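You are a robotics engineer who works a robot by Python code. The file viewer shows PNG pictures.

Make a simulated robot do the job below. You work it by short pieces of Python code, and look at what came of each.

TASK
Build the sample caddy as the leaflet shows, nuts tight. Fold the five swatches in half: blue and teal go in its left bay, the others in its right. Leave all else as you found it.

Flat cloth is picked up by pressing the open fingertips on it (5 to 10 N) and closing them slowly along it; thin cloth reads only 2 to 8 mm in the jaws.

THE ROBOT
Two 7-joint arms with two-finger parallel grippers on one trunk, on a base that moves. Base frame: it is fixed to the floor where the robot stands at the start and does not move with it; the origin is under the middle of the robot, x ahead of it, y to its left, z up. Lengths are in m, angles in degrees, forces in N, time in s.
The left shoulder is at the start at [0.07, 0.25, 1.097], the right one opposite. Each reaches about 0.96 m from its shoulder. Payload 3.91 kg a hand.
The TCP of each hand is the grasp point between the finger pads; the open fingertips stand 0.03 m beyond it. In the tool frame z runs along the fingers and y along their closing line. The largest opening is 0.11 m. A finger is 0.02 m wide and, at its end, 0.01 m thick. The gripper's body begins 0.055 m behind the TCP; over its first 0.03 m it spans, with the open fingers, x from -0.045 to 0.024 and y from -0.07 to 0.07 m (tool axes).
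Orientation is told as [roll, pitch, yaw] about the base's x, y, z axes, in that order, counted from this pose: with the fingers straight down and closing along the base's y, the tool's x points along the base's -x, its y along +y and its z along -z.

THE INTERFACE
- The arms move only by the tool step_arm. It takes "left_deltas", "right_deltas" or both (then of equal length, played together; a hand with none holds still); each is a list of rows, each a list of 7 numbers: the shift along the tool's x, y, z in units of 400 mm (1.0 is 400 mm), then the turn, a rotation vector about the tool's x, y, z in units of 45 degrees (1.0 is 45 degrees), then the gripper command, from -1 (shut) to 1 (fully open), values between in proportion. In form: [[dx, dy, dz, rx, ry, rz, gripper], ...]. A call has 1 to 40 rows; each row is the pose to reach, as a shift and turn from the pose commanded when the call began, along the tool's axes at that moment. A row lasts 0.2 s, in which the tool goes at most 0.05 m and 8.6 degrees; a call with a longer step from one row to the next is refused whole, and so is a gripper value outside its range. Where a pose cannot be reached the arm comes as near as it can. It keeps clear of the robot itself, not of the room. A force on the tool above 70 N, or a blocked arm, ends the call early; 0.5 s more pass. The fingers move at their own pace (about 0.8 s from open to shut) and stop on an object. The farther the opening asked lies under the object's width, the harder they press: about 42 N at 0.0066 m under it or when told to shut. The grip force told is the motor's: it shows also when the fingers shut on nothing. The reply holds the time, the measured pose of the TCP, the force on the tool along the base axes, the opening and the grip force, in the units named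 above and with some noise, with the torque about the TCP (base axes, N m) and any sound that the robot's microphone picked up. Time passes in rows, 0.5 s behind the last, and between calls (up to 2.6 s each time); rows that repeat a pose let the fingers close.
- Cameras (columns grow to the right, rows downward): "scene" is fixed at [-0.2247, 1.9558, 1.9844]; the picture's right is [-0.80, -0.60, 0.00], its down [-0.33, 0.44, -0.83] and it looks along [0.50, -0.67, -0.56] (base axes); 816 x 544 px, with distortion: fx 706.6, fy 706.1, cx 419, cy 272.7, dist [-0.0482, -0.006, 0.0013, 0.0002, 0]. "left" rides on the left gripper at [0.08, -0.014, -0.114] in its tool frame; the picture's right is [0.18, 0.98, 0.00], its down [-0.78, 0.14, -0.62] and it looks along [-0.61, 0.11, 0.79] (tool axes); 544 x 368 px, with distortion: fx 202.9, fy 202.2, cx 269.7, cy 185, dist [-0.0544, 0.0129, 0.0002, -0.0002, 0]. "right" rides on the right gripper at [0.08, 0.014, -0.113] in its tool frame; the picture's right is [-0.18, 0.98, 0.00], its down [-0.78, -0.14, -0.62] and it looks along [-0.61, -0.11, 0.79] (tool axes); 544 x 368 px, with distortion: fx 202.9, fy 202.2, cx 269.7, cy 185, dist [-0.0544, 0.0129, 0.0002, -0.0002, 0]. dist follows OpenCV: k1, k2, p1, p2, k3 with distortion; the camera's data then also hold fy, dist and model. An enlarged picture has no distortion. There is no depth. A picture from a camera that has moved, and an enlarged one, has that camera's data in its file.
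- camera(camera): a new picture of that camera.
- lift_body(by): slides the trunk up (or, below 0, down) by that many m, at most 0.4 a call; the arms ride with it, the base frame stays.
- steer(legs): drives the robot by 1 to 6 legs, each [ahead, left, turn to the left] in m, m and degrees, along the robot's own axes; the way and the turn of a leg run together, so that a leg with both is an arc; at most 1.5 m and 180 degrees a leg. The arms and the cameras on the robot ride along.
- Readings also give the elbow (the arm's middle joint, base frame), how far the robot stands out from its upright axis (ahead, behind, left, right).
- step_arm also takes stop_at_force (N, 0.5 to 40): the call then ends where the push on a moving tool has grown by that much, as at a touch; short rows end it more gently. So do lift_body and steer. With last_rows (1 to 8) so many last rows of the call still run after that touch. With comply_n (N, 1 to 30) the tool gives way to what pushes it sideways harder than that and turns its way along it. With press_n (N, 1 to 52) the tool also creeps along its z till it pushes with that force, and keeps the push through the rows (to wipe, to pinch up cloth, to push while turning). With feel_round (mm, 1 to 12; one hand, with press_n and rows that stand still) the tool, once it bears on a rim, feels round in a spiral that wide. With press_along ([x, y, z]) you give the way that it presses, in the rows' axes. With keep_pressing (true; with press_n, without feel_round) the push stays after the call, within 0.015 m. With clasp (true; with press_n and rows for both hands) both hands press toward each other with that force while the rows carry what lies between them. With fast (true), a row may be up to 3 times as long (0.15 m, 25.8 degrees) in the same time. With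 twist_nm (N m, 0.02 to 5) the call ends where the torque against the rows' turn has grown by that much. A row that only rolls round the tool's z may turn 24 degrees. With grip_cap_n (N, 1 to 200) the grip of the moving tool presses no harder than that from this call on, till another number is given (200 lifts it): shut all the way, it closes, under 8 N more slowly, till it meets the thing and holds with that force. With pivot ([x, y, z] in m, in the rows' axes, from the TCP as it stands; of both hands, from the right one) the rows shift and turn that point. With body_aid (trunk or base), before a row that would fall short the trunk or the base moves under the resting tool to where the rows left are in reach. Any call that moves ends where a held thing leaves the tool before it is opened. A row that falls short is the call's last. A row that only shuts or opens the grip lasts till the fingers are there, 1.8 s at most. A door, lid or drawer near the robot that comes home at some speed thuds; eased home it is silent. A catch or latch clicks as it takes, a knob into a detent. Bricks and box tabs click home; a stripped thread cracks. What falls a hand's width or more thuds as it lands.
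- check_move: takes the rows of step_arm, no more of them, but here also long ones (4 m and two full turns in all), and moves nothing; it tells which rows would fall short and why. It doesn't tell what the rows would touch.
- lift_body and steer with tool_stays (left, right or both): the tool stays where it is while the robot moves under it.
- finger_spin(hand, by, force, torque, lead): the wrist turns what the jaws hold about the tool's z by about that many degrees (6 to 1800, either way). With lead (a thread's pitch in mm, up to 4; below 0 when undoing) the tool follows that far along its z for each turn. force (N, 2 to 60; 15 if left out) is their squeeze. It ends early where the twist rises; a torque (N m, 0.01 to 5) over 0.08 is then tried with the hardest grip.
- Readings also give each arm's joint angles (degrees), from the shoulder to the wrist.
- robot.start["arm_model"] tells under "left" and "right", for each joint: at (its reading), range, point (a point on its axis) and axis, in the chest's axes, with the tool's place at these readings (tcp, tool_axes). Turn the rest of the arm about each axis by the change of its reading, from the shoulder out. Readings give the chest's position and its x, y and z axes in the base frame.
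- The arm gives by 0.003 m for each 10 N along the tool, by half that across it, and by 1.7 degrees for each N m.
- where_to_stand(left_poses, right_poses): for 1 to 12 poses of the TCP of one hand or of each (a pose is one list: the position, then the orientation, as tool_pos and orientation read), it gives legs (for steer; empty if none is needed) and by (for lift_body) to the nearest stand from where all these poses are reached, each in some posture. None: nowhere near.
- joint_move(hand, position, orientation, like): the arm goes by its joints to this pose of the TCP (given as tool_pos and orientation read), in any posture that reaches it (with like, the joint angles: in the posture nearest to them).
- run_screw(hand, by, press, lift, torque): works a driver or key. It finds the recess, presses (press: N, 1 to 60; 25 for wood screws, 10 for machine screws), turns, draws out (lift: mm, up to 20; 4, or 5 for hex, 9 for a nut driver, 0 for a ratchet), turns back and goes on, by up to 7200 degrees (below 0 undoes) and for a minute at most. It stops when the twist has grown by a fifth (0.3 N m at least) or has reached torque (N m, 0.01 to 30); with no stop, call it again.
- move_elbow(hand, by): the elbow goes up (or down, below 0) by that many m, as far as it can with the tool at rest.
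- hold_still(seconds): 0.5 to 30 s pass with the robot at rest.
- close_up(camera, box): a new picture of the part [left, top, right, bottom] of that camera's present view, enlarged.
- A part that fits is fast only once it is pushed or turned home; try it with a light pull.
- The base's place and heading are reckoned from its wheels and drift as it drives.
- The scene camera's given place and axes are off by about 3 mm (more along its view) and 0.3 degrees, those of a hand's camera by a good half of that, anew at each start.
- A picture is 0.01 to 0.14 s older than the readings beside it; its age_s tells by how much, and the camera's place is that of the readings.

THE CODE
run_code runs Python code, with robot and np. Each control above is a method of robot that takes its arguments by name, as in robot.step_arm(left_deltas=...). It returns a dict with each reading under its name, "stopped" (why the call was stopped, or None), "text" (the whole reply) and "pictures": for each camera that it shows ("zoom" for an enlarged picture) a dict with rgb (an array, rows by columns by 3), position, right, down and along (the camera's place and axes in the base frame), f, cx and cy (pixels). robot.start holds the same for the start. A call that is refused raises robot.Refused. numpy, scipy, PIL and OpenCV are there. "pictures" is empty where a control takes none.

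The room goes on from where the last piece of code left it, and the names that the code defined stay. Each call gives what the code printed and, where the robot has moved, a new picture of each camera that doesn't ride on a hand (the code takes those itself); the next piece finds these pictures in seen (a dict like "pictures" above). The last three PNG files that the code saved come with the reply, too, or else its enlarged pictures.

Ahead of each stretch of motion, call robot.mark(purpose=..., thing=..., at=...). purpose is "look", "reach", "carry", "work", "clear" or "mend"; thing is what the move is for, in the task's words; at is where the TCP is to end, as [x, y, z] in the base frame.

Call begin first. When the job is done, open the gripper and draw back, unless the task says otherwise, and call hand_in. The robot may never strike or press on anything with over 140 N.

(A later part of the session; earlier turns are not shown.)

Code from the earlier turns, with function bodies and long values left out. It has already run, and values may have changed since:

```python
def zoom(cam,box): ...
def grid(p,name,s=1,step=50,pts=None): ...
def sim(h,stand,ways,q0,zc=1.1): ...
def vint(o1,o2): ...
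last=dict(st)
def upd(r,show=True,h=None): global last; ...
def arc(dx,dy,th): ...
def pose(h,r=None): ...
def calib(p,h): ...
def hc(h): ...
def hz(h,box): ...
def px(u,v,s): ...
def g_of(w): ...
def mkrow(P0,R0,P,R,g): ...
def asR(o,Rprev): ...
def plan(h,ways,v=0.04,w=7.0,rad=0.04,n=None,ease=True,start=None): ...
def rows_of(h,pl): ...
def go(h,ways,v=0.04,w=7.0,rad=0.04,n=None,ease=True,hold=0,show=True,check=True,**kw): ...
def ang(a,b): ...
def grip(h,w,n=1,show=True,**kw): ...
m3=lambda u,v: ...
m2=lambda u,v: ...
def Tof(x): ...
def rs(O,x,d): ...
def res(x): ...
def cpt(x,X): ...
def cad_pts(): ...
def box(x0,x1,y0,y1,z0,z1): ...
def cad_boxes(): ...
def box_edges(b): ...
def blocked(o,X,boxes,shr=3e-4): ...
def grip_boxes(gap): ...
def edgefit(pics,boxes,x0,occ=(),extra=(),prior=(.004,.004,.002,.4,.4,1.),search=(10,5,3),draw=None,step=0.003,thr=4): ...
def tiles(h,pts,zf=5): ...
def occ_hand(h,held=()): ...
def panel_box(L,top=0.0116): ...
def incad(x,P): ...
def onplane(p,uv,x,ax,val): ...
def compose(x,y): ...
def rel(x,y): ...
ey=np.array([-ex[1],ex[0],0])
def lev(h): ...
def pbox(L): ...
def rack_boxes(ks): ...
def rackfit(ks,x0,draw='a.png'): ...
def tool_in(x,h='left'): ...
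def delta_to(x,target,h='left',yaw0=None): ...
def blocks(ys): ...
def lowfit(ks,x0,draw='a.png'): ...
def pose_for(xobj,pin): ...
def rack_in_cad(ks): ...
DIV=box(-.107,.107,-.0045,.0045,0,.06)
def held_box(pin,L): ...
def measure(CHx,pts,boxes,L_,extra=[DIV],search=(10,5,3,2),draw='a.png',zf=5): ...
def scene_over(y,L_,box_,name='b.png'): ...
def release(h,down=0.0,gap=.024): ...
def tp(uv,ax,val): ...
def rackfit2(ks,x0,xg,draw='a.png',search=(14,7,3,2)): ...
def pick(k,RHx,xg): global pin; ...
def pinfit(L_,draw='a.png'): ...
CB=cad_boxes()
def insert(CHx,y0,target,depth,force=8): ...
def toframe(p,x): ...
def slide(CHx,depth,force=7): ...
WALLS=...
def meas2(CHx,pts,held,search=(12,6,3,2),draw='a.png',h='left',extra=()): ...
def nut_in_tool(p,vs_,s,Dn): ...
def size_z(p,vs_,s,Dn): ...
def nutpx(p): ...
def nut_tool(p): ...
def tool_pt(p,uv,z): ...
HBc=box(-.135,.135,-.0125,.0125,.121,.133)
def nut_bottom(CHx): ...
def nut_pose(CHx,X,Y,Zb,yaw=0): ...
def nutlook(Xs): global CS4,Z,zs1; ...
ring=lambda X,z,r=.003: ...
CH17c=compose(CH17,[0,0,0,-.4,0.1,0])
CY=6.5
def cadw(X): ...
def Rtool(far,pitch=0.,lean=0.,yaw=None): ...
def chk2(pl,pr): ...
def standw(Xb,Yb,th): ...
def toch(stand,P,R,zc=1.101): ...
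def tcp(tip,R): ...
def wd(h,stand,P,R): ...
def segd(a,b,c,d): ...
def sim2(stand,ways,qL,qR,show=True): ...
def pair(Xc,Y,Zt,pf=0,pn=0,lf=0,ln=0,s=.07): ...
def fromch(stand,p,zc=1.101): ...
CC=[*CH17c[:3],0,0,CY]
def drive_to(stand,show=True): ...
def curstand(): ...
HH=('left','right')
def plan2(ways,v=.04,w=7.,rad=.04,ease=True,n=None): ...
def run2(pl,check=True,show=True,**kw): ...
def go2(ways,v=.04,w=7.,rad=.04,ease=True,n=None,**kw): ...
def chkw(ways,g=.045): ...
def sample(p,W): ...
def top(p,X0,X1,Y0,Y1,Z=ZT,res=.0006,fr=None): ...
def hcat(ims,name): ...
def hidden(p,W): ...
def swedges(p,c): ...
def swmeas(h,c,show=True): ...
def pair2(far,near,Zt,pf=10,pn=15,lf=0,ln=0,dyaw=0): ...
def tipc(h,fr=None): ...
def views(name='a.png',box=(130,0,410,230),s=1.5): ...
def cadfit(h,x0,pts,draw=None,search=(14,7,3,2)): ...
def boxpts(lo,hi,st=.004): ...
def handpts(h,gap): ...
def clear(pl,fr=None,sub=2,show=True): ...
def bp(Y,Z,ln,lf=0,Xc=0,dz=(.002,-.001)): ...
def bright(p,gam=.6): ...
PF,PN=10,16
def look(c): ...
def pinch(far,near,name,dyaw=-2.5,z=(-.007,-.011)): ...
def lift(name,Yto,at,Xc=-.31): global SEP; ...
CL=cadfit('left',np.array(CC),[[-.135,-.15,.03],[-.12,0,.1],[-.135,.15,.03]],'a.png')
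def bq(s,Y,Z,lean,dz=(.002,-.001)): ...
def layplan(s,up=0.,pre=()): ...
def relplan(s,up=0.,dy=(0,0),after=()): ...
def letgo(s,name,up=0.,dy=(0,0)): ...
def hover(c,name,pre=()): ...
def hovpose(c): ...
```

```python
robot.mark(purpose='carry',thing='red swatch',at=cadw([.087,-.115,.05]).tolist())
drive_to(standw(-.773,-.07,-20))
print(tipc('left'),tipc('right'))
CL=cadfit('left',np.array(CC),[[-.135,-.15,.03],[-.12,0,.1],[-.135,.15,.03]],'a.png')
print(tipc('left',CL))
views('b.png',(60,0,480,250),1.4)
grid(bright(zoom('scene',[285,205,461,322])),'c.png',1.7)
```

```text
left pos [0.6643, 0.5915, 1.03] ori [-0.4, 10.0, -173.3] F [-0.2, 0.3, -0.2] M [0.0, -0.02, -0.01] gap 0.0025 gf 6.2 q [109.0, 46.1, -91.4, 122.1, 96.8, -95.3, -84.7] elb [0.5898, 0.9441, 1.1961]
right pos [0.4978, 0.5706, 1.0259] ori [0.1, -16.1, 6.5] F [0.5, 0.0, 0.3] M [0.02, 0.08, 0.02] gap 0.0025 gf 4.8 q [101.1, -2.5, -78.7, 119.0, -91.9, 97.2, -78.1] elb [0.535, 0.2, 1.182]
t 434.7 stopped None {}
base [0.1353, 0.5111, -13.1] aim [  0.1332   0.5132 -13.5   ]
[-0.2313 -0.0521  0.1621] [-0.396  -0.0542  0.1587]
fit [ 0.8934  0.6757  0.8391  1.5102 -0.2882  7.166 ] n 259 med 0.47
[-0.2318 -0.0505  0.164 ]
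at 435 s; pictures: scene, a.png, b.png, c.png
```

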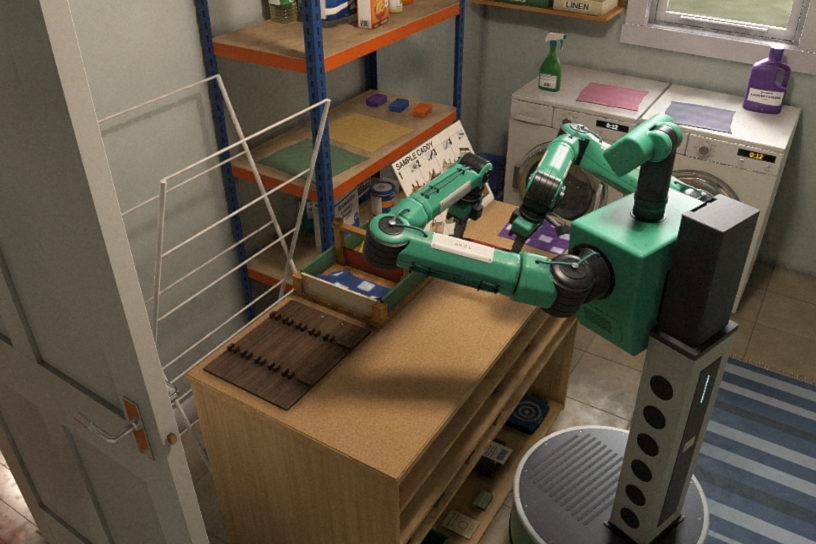

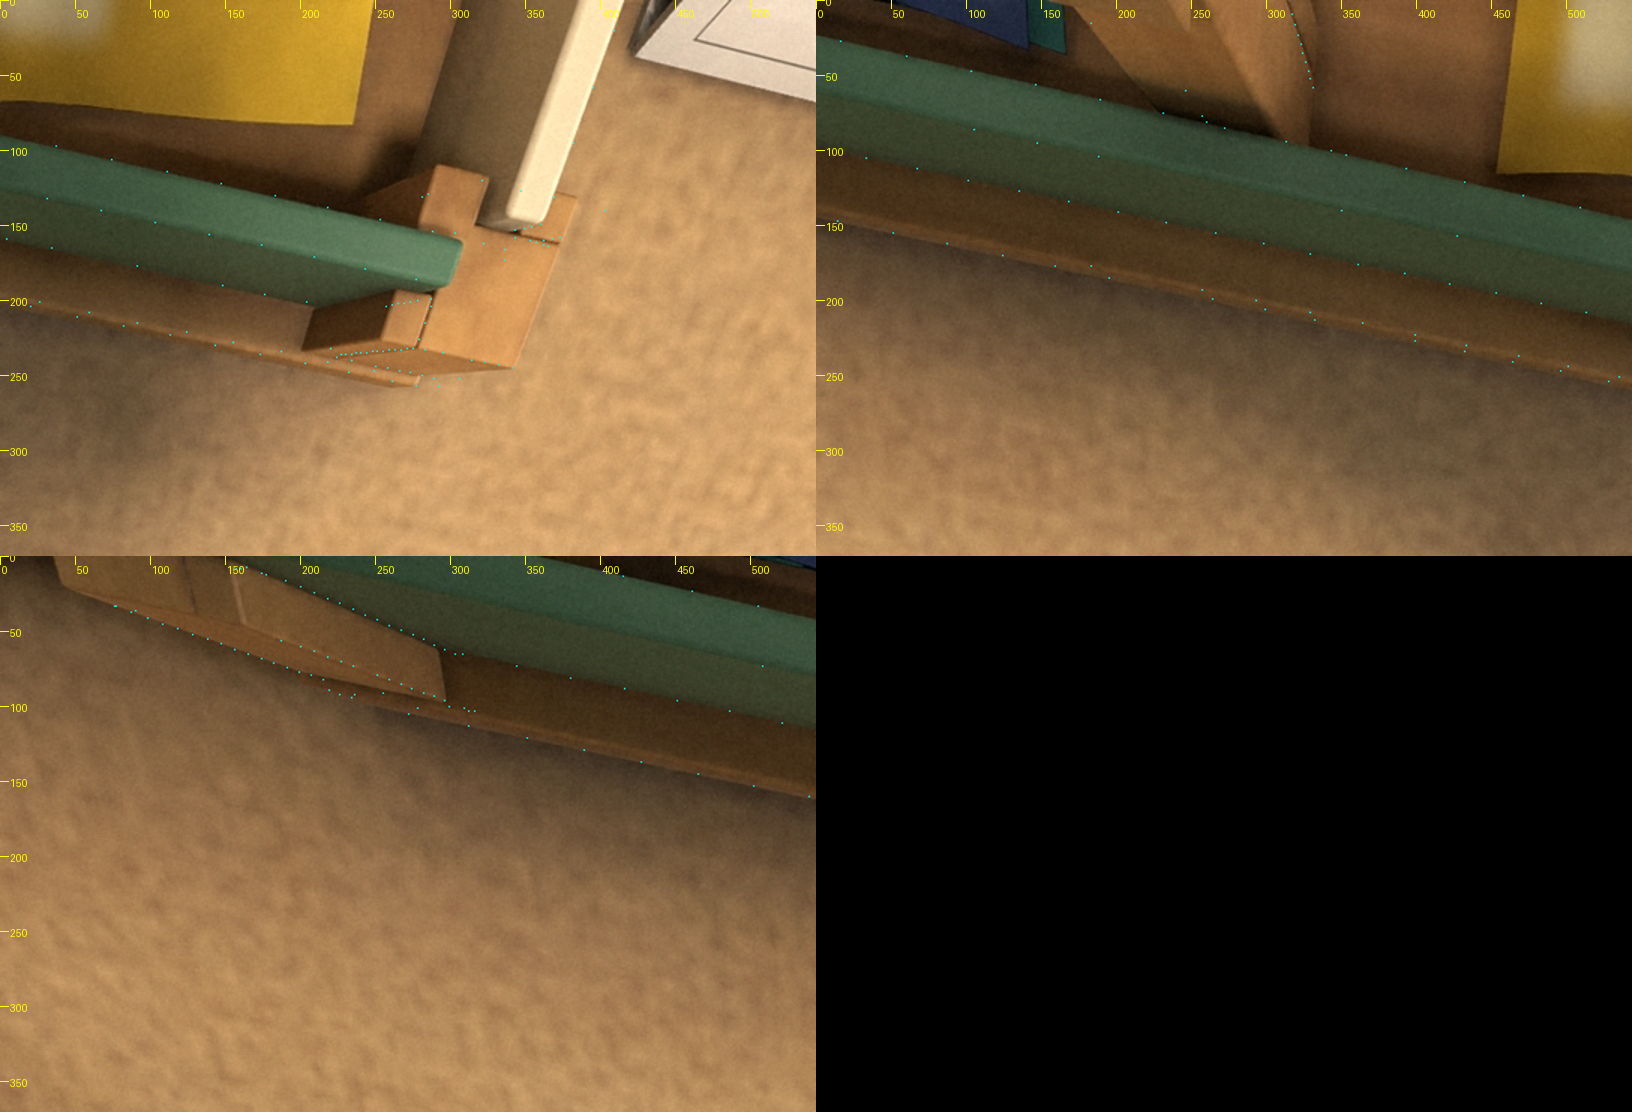

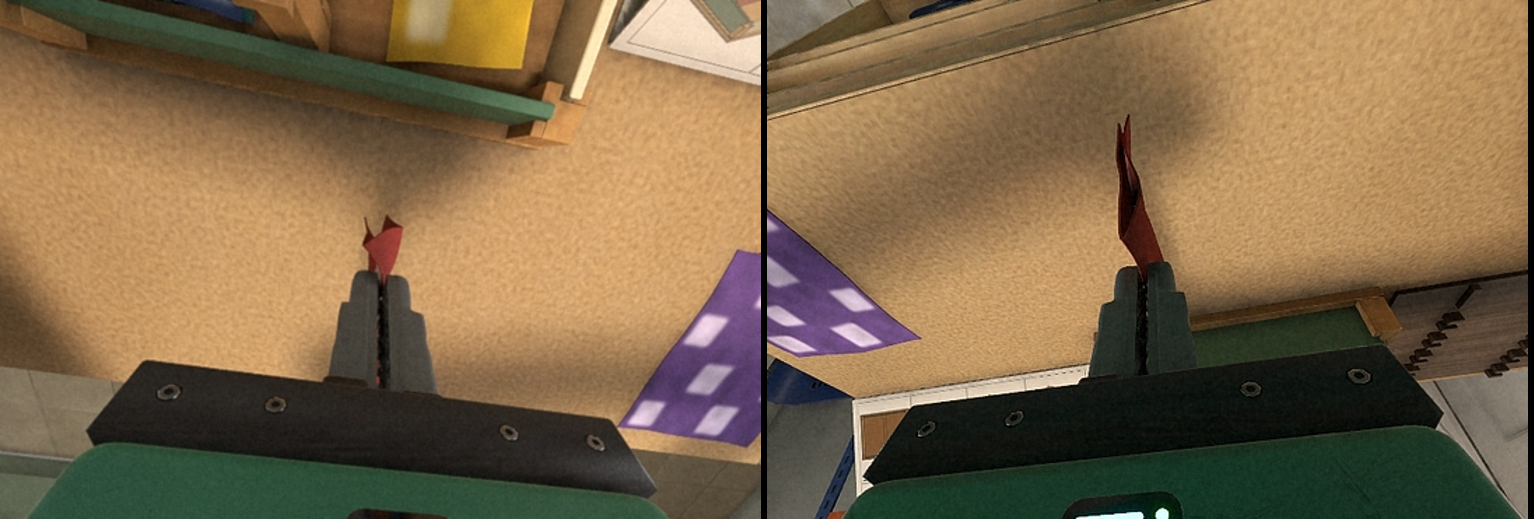

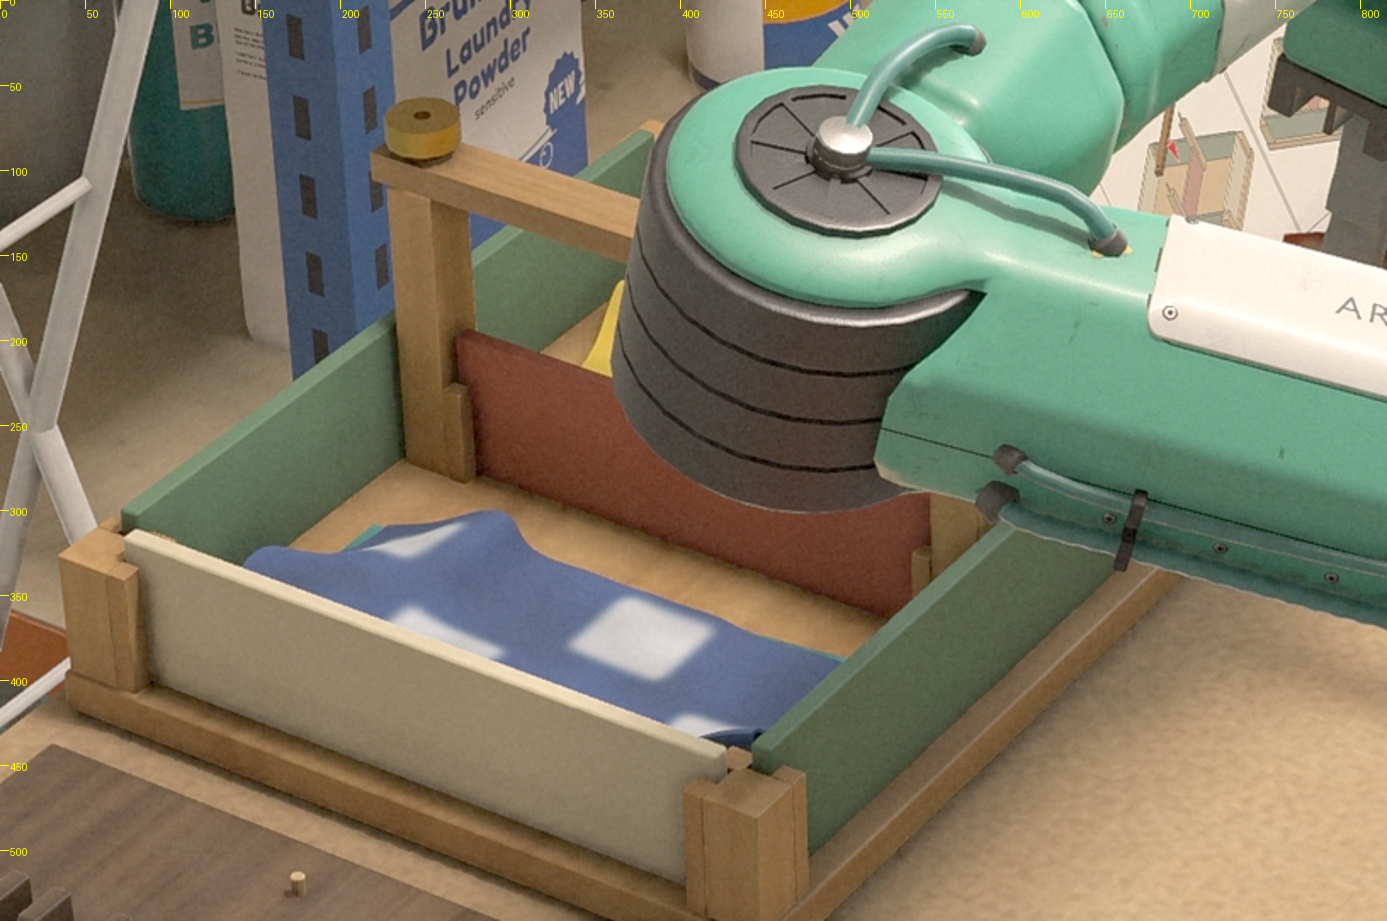

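```python
im=top(bright(hc('left')),-.2,-.05,-.22,.2,Z=.06,res=.0003); im.save('b.png')
T=tiles('left',cpt(CC,[[-.135,-.15,.03],[-.12,0,.1],[-.135,.15,.03]]),zf=4)
for dy in (.006,.010,.014):
    x0=np.array(CC); x0[:3]+=ey*dy
    CL=edgefit(T,CB+WALLS+[DIV,HBc],x0,occ=occ_hand('left'),prior=(.006,.006,.004,.3,.3,1),search=(10,5,3,2),draw='a.png'); print(rel(np.array(CC),CL))
```

```text
fit [ 0.8925  0.6773  0.8417 -0.5738 -0.1229  6.8362] n 251 med 0.37
[-0.      0.007   0.0033 -0.5738 -0.1229  0.3362]
fit [ 0.8927  0.6831  0.8368 -0.4738 -0.0392  6.8558] n 386 med 0.46
[ 0.0008  0.0128 -0.0016 -0.4738 -0.0392  0.3558]
fit [ 0.8924  0.6837  0.8381 -0.304   0.2946  6.7966] n 376 med 0.3
[ 0.0006  0.0134 -0.0003 -0.304   0.2946  0.2966]
at 435 s; pictures: b.png, a.png
```

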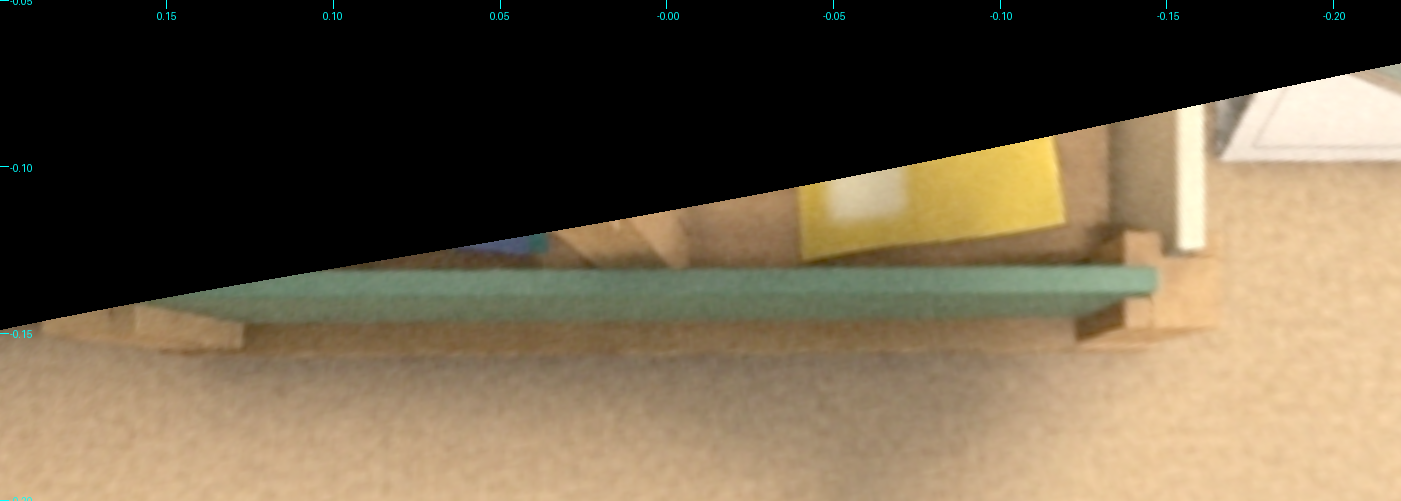

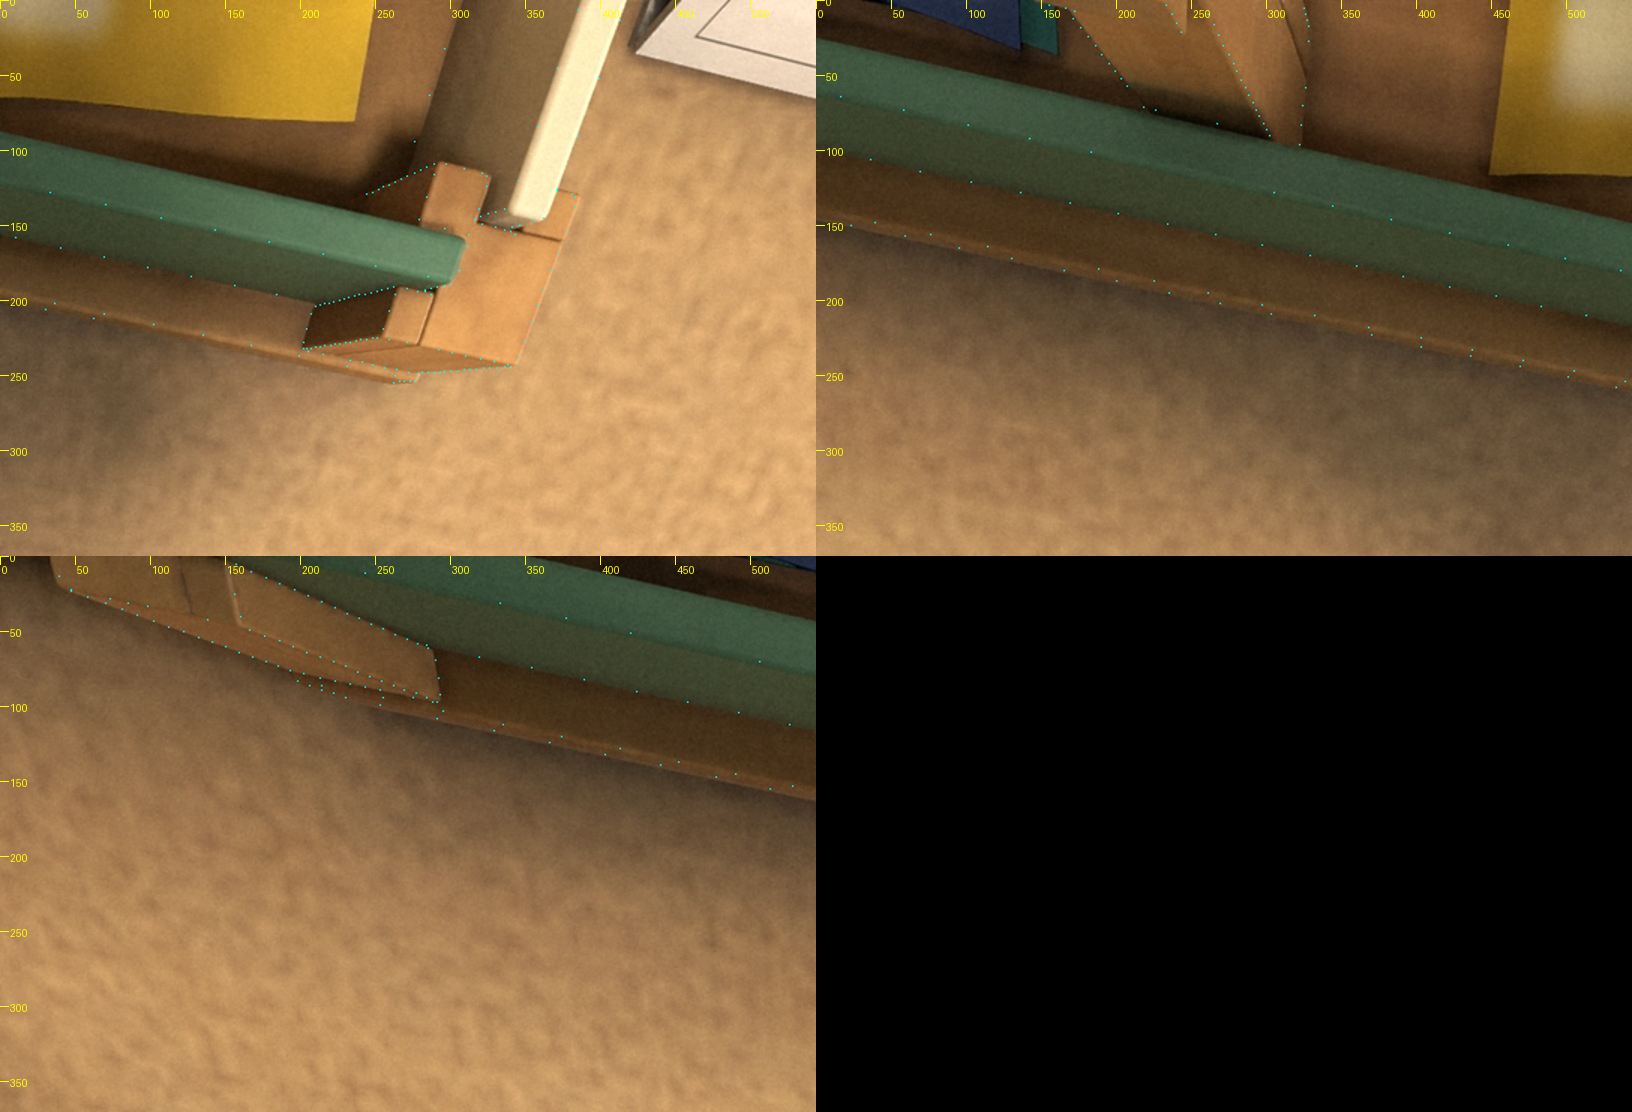

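```python
def shiftcad(dx,dy,dyaw=0.):
    global CH17c,CC,CY
    p=cadw([dx,dy,0]); CH17c=np.array(CH17c,float); CH17c[:2]=p[:2]; CY+=dyaw; CC=[*CH17c[:3],0,0,CY]; print(np.round(CC,4))
shiftcad(0,.0145,.2)
OFF=np.array([.005,0.])
B=bq(-1,.054,.162,8); pl=plan2([(B,None)],v=.04); clear(pl)
run2(pl)
def both_fit(s):
    CLx=cadfit('left',np.array(CC),[[.12,s*.15,.03],[.12,0,.1],[.1,-s*.15,.03]])
    CRx=cadfit('right',np.array(CC),[[-.12,s*.15,.03],[-.12,0,.1],[.12,s*.15,.03],[-.1,-s*.15,.03]])
    print('L',tipc('left',CLx),tipc('left'),'R',tipc('right',CRx),tipc('right'))
    hcat([top(bright(hc(h)),-.15,.15,*((-.02,.19) if s>0 else(-.19,.02)),Z=.06,res=.0004) for h in HH],'b.png')
both_fit(-1)
```

```text
[0.8917 0.6847 0.8384 0.     0.     6.7   ]
[('r', 'nutN', 31, 8), ('l', 'nutF', 34, 9), ('l', 'nutN', 38, 3), ('r', 'handle', 40, 9), ('l', 'handle', 42, 9), ('r', 'post13', 50, 8), ('l', 'post13', 56, 3)]
left pos [0.9793, 0.6396, 1.0327] ori [-0.1, 9.9, -173.4] F [-0.5, -0.1, 0.1] M [0.01, 0.02, 0.02] gap 0.0025 gf 6.4 q [102.8, 31.6, -93.8, 59.1, 89.6, -90.9, -133.3] elb [0.636, 0.85, 1.1791]
right pos [0.8138, 0.615, 1.0281] ori [8.4, -15.8, 4.4] F [0.5, 0.1, 0.2] M [-0.01, 0.01, 0.02] gap 0.0025 gf 5.1 q [97.0, -12.7, -80.7, 59.2, -96.6, 83.3, -126.3] elb [0.542, 0.2701, 1.1529]
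t 437.9 stopped None {"left joints allow a turn about the tool's z of": [30.0, -310.0], "right joints allow a turn about the tool's z of": [300.0, -40.0]}
fit [ 0.8918  0.6815  0.8454 -0.087   0.7014  6.7141] n 462 med 0.38
fit [ 0.8908  0.6848  0.8409  0.9763 -0.2149  7.0347] n 135 med 0.43
L [ 0.0852 -0.0521  0.1587] [ 0.0869 -0.055   0.1647] R [-0.0761 -0.0531  0.1599] [-0.0773 -0.0561  0.1611]
at 438 s; pictures: scene, b.png
```

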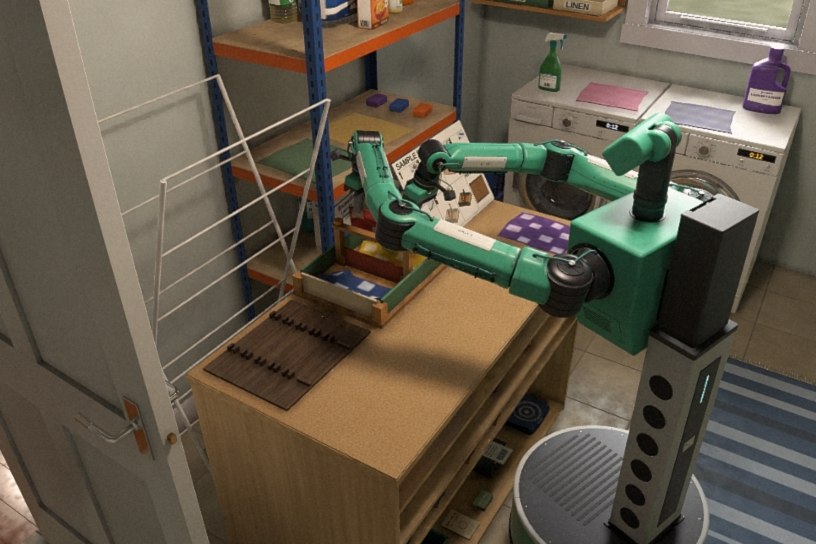

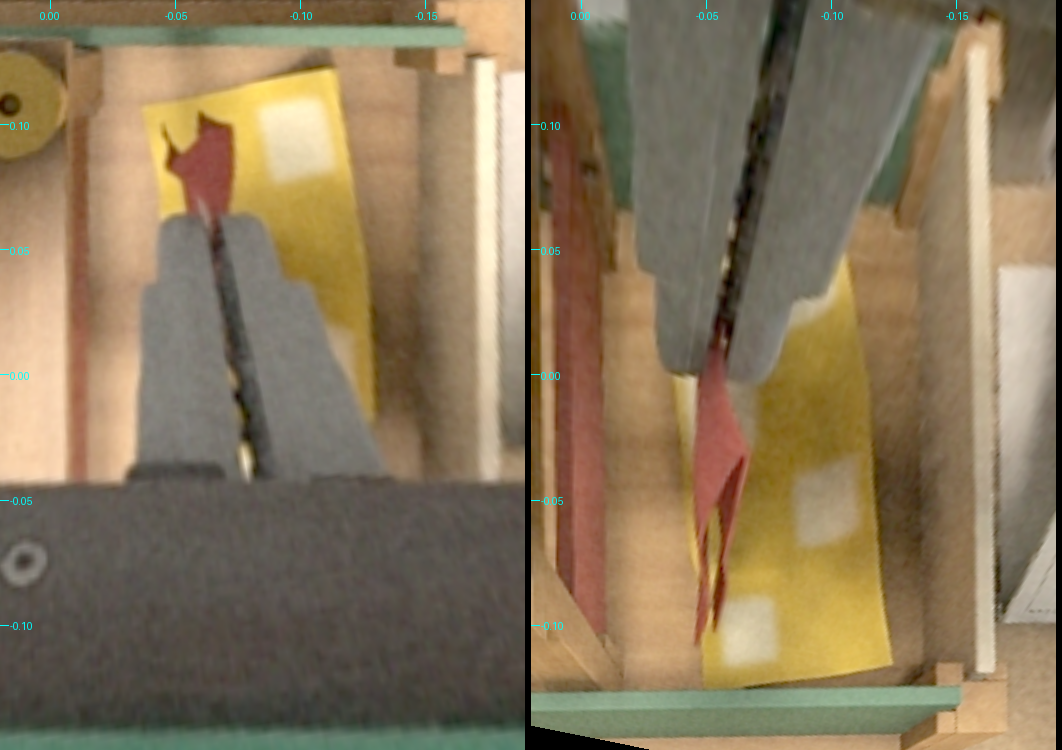

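```python
def layplan2(s,up):
    return plan2([(bq(s,.046,.105+up,12),None,.022),(bq(s,.049,.081+up,12),None,.012),(bq(s,.075,.069+up,12),None,.010),(bq(s,.100,.043+up,9),None,.010),(bq(s,.122,.010+up,5),None,.010)],rad=.015)
pl=layplan2(-1,.008); print(len(pl[0])); clear(pl)
run2(pl)
print(tipc('left'),tipc('right'))
views('a.png',(120,0,420,240),1.4)
grid(bright(hz('left',[175,80,305,190])),'b.png',2.2)
```

```text
17
[('l', 'handle', 18, 3), ('l', 'nutF', 19, 8), ('r', 'nutN', 21, 6), ('r', 'handle', 23, 2), ('r', 'wall1', 23, 16), ('r', 'post5', 23, 16), ('l', 'post26', 25, 3)]
left pos [0.9876, 0.5727, 0.8871] ori [-0.2, 10.1, -173.2] F [-1.4, -0.2, 1.6] M [-0.05, -0.03, -0.01] gap 0.0025 gf 6.0 q [91.2, 24.5, -95.5, 55.1, 84.8, -79.9, -128.7] elb [0.6539, 0.799, 1.1079]
right pos [0.821, 0.5515, 0.8833] ori [5.4, -16.0, 5.3] F [1.3, 0.1, 1.3] M [-0.01, 0.01, 0.02] gap 0.0025 gf 5.3 q [86.9, -4.9, -89.7, 66.9, -103.6, 74.7, -125.9] elb [0.5442, 0.215, 1.08]
t 442.7 stopped None {"left joints allow a turn about the tool's z of": [40.0, -300.0], "right joints allow a turn about the tool's z of": [320.0, -40.0]}
[ 0.0874 -0.1223  0.0192] [-0.0775 -0.1214  0.0162]
at 443 s; pictures: scene, a.png, b.png
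```

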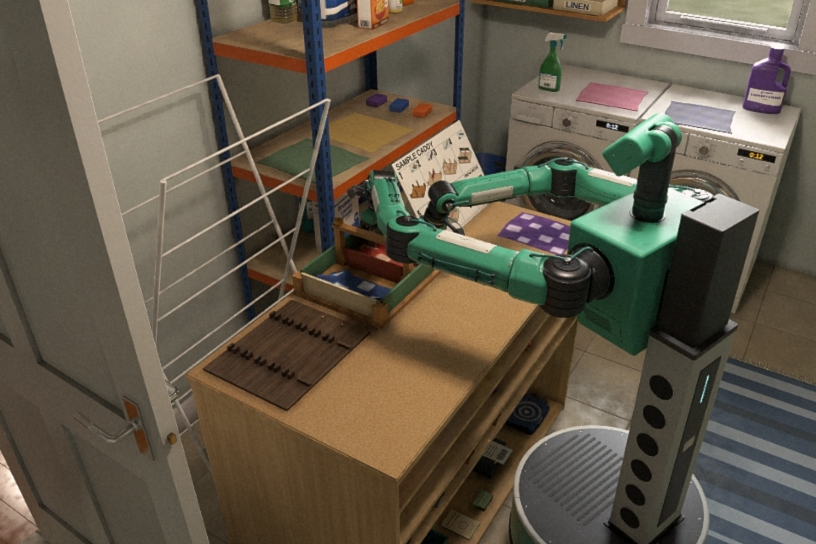

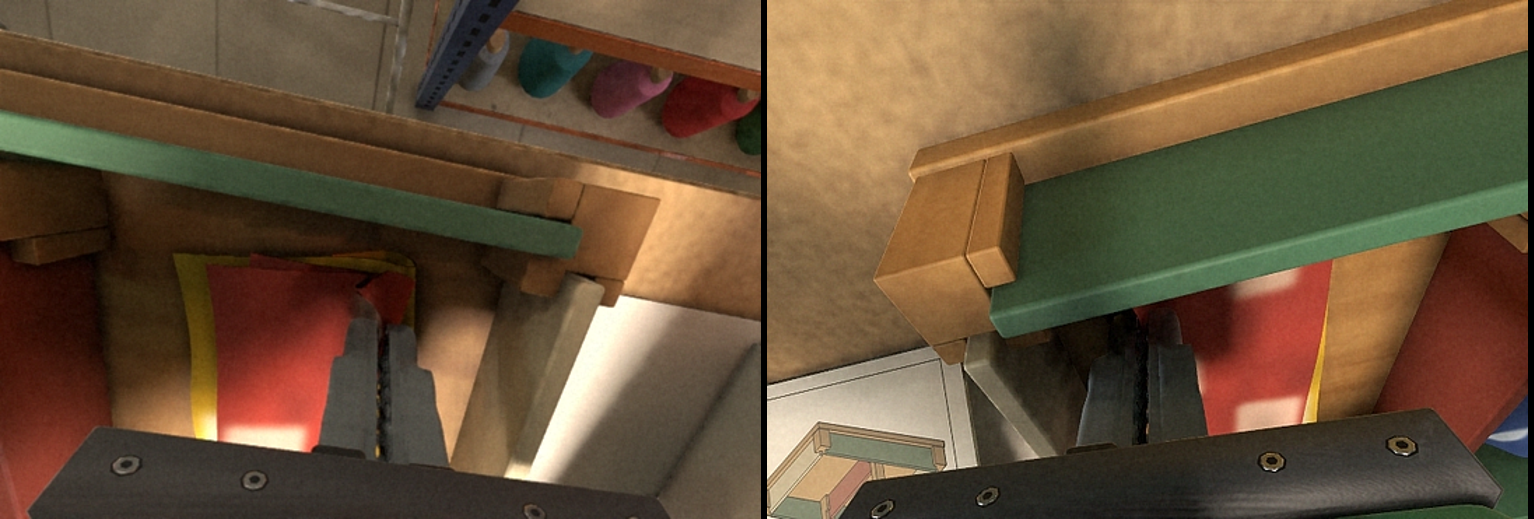

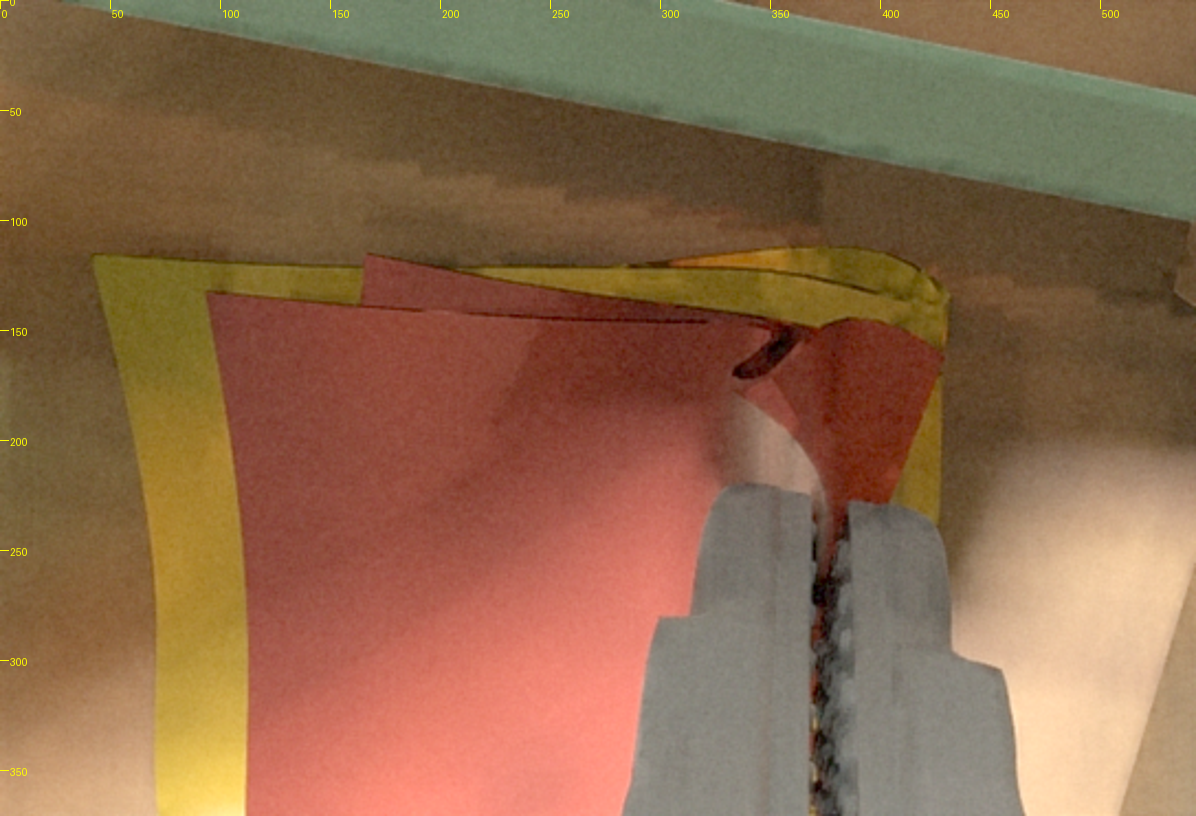

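```python
letgo(-1,'red',up=.008,dy=(.002,-.002))
grid(bright(zoom('scene',[335,215,445,288])),'c.png',1.7)
```

```text
[('l', 'wall1', 6, 3), ('r', 'wall1', 9, 3), ('l', 'leaflet', 13, 3), ('r', 'post5', 21, 1), ('l', 'post18', 22, 3), ('r', 'wall3', 28, 0), ('l', 'post17', 30, 3)]
left pos [0.9867, 0.5778, 0.9941] ori [-0.2, 10.1, -173.3] F [-0.5, 0.3, -0.1] M [-0.03, -0.05, 0.0] gap 0.0194 gf 0.0 q [99.7, 24.5, -94.9, 54.4, 88.9, -87.5, -130.7] elb [0.6489, 0.8009, 1.1631]
right pos [0.8202, 0.563, 0.9907] ori [-0.1, -16.0, 6.9] F [0.5, 0.1, 0.1] M [-0.02, 0.07, 0.01] gap 0.0194 gf 0.1 q [95.8, -8.7, -85.2, 63.4, -100.0, 85.5, -127.6] elb [0.5441, 0.2422, 1.143]
t 444.8 stopped None {"left joints allow a turn about the tool's z of": [30.0, -300.0], "right joints allow a turn about the tool's z of": [310.0, -40.0]}
at 445 s; pictures: scene, a.png, b.png, c.png
```

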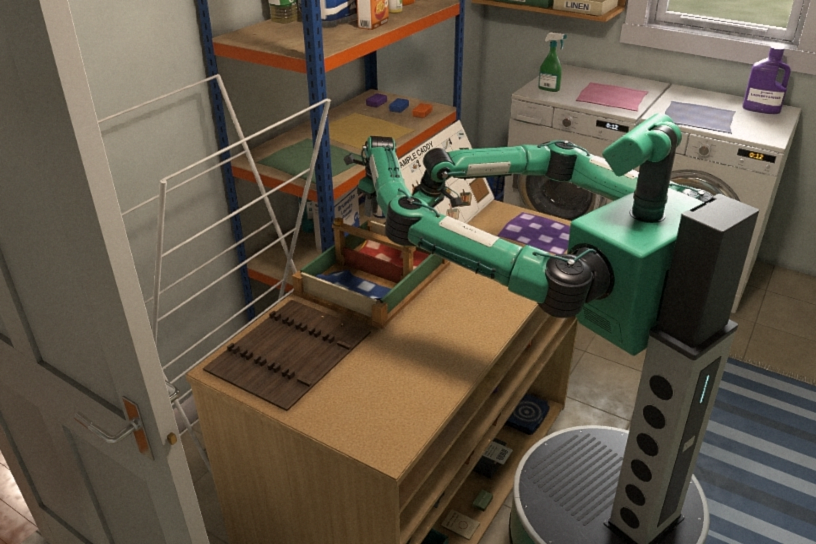

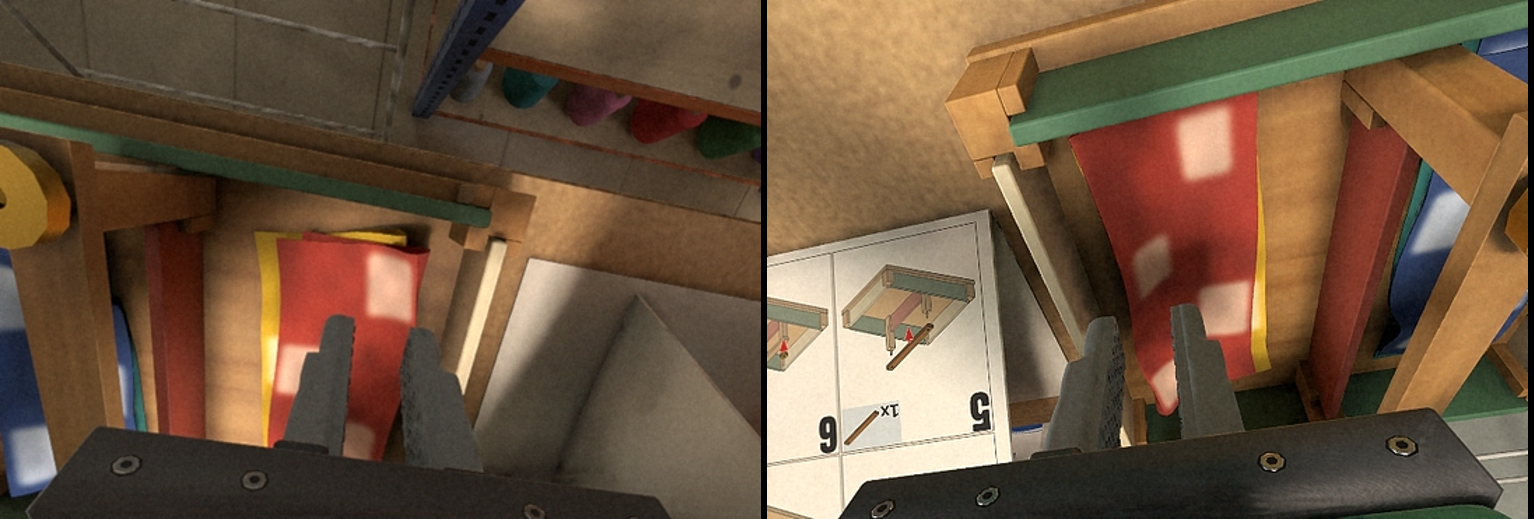

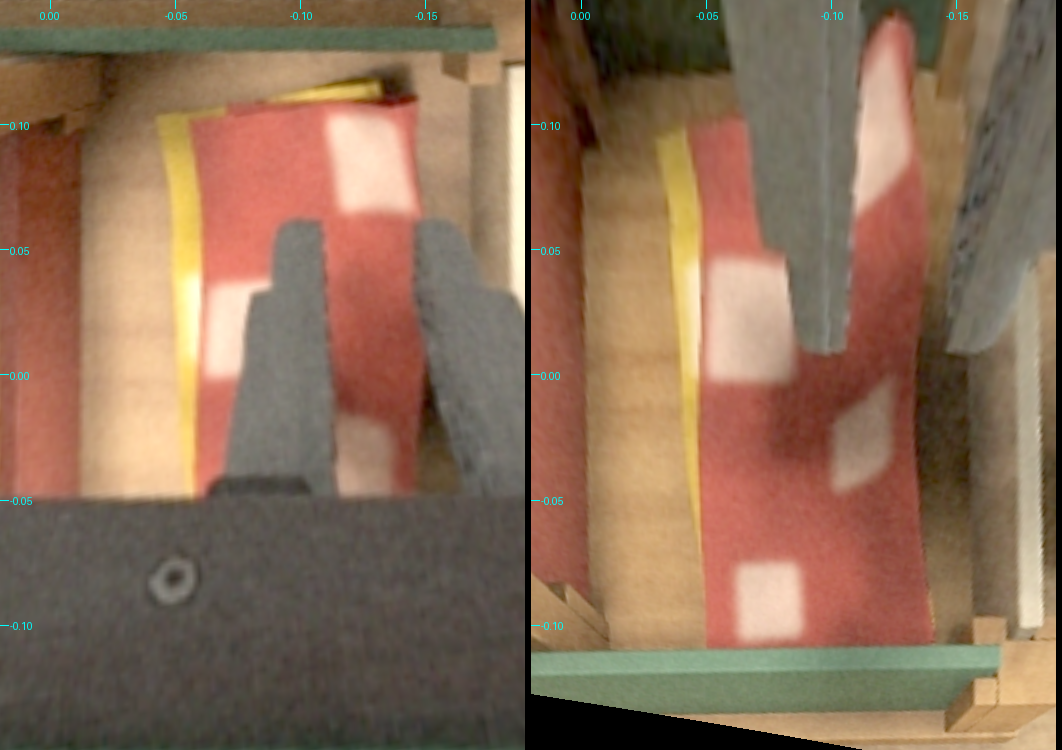

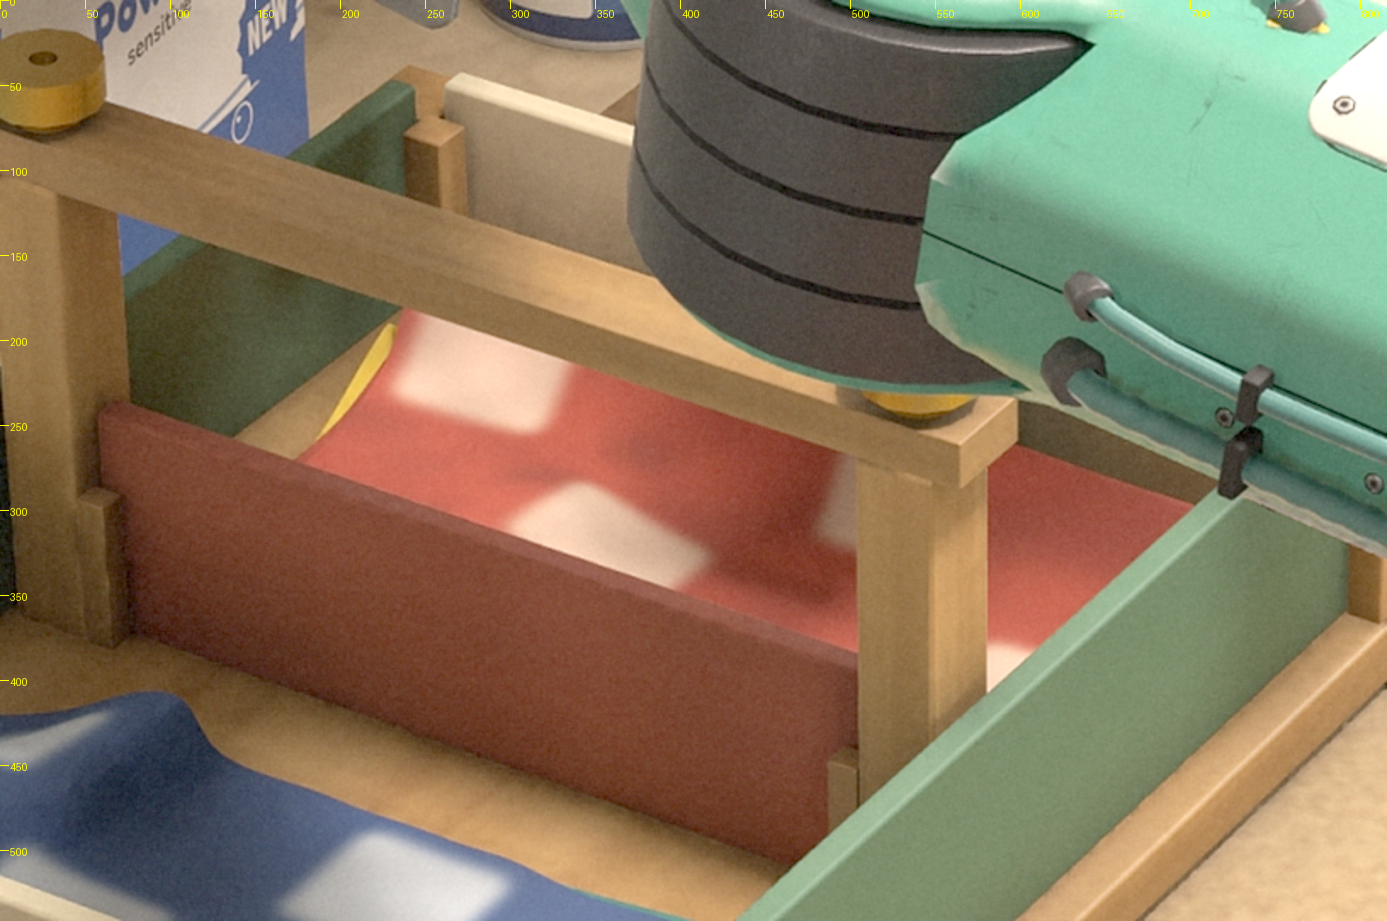

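```python
cp=[-.311,-.503]
def pp(c,Z): return pair2((c[0]+.09,c[1]-.007),(c[0]-.076,c[1]+.007),Z,PF,PN,dyaw=-2.5)
Wp=[pp([-.2,-.15],.125),pp([-.3,-.3],.11),pp([-.311,-.42],.08),pp(cp,.025),pp(cp,-.02),pp(cp,.08),pp([-.311,-.3],.165),pp([-.311,-.06],.165)]
print(chkw(Wp))
sim2(curstand(),[('w%d'%i,*w) for i,w in enumerate(Wp)],last['left_joint angles'],last['right_joint angles']);
```

```text
every row is in reach
w0      [ 101.   34.  -95.   94.   91.  -90. -103.] [103.   6. -91. 104. -92.  85. -98.] err 0.000 0.000 elbz 1.17 1.20 d 0.167
w1      [102.  13. -96.  90.  93. -88. -87.] [107.  32. -96. 130. -92.  81. -99.] err 0.000 0.000 elbz 1.19 1.20 d 0.167
w2      [ 98.  -4. -97.  68.  91. -86. -90.] [ 103.   52.  -99.  132.  -96.   79. -117.] err 0.000 0.000 elbz 1.16 1.16 d 0.167
w3      [ 91. -20. -96.  44.  86. -85. -99.] [  95.   63. -100.  128. -103.   74. -130.] err 0.000 0.000 elbz 1.11 1.12 d 0.167
w4      [ 85. -20. -95.  43.  80. -84. -99.] [  88.   63.  -99.  128. -109.   72. -129.] err 0.000 0.000 elbz 1.07 1.09 d 0.167
w5      [  93.  -20.  -89.   43.   84.  -91. -100.] [  96.   64.  -91.  128.  -96.   81. -132.] err 0.000 0.000 elbz 1.13 1.12 d 0.167
w6      [103.  13. -89.  89.  94. -95. -87.] [ 109.   33.  -88.  129.  -84.   87. -101.] err 0.000 0.000 elbz 1.20 1.22 d 0.167
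w7      [110.  48. -94. 119.  98. -93. -93.] [117.  -4. -89. 111. -80.  81. -81.] err 0.000 0.000 elbz 1.20 1.28 d 0.167
at 445 s; pictures: scene
```

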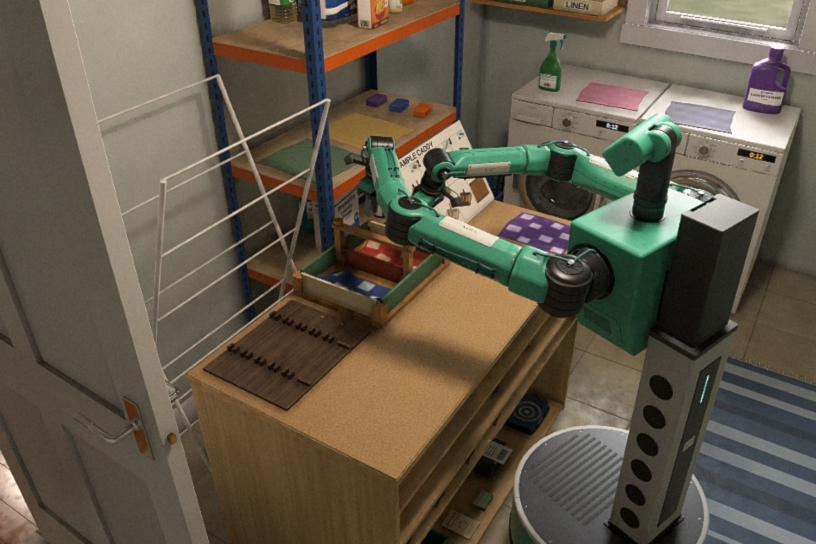

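```python
print(chkw(Wp[:3]+[pp([cp[0],cp[1]-.015],-.025)]))
def hovpose(c): return pp(c,.025)
E=hover(cp,'purple',[(pp([-.22,-.15],.125),.045),(pp([-.30,-.33],.10),.045)])
```

```text
left hand would fall short: row 4 (row 4: joint 2 at its end (1 is at the shoulder); short by 0.005 m and 0.0 degrees; no clear posture reaches the last pose from here; it does with the base 0.1 m ahead and 0.0 to the left; it does with the tool turned by [-10.0, -11.0, -2.0] degrees about the base axes; with body_aid the robot looks for a place from which the rows are in reach)
[('l', 'leaflet', 26, 1), ('l', 'wall3', 60, 6), ('r', 'wall3', 61, 1), ('l', 'wall1', 61, 7), ('r', 'wall1', 66, 1), ('r', 'nutN', 66, 0), ('l', 'post1', 68, 7)]
left pos [0.7257, 0.152, 0.8955] ori [0.4, 10.0, -175.6] F [-0.5, 0.3, 0.0] M [-0.03, -0.05, 0.0] gap 0.0445 gf 0.1 q [92.5, -20.2, -98.0, 45.5, 87.1, -83.8, -96.4] elb [0.582, 0.503, 1.1159]
right pos [0.5546, 0.1473, 0.8927] ori [0.0, -16.0, 3.9] F [0.2, 0.2, 0.2] M [-0.02, 0.05, 0.01] gap 0.0445 gf 0.1 q [83.9, 66.2, -87.5, 130.5, -106.4, 77.8, -131.2] elb [0.239, -0.137, 1.0839]
t 449.2 stopped None {"left joints allow a turn about the tool's z of": [70.0, -270.0], "right joints allow a turn about the tool's z of": [310.0, -40.0]}
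left L [  nan   nan   nan   nan   nan   nan   nan   nan -421. -420. -418.]
left R [  nan   nan   nan   nan   nan   nan   nan   nan   nan   nan -604.]
left far [-200. -198. -196. -193. -192. -192. -192.   nan -196. -197. -197.]
left near [nan nan nan nan nan nan nan nan nan nan nan]
   midY [  nan   nan   nan   nan   nan   nan   nan   nan   nan   nan -511.] width 0.185 midX [nan nan nan nan nan nan nan nan nan nan nan]
right L [-404. -405. -405. -406.   nan   nan   nan   nan   nan   nan   nan]
right R [-587. -587. -587.   nan   nan   nan   nan   nan   nan   nan   nan]
right far [nan nan nan nan nan nan nan nan nan nan nan]
right near [-418. -416. -415. -414. -415. -415. -415. -414. -414. -413. -413.]
   midY [-495.8 -496.  -496.2    nan    nan    nan    nan    nan    nan    nan    nan] width 0.182 midX [nan nan nan nan nan nan nan nan nan nan nan]
at 449 s; pictures: scene, a.png
```

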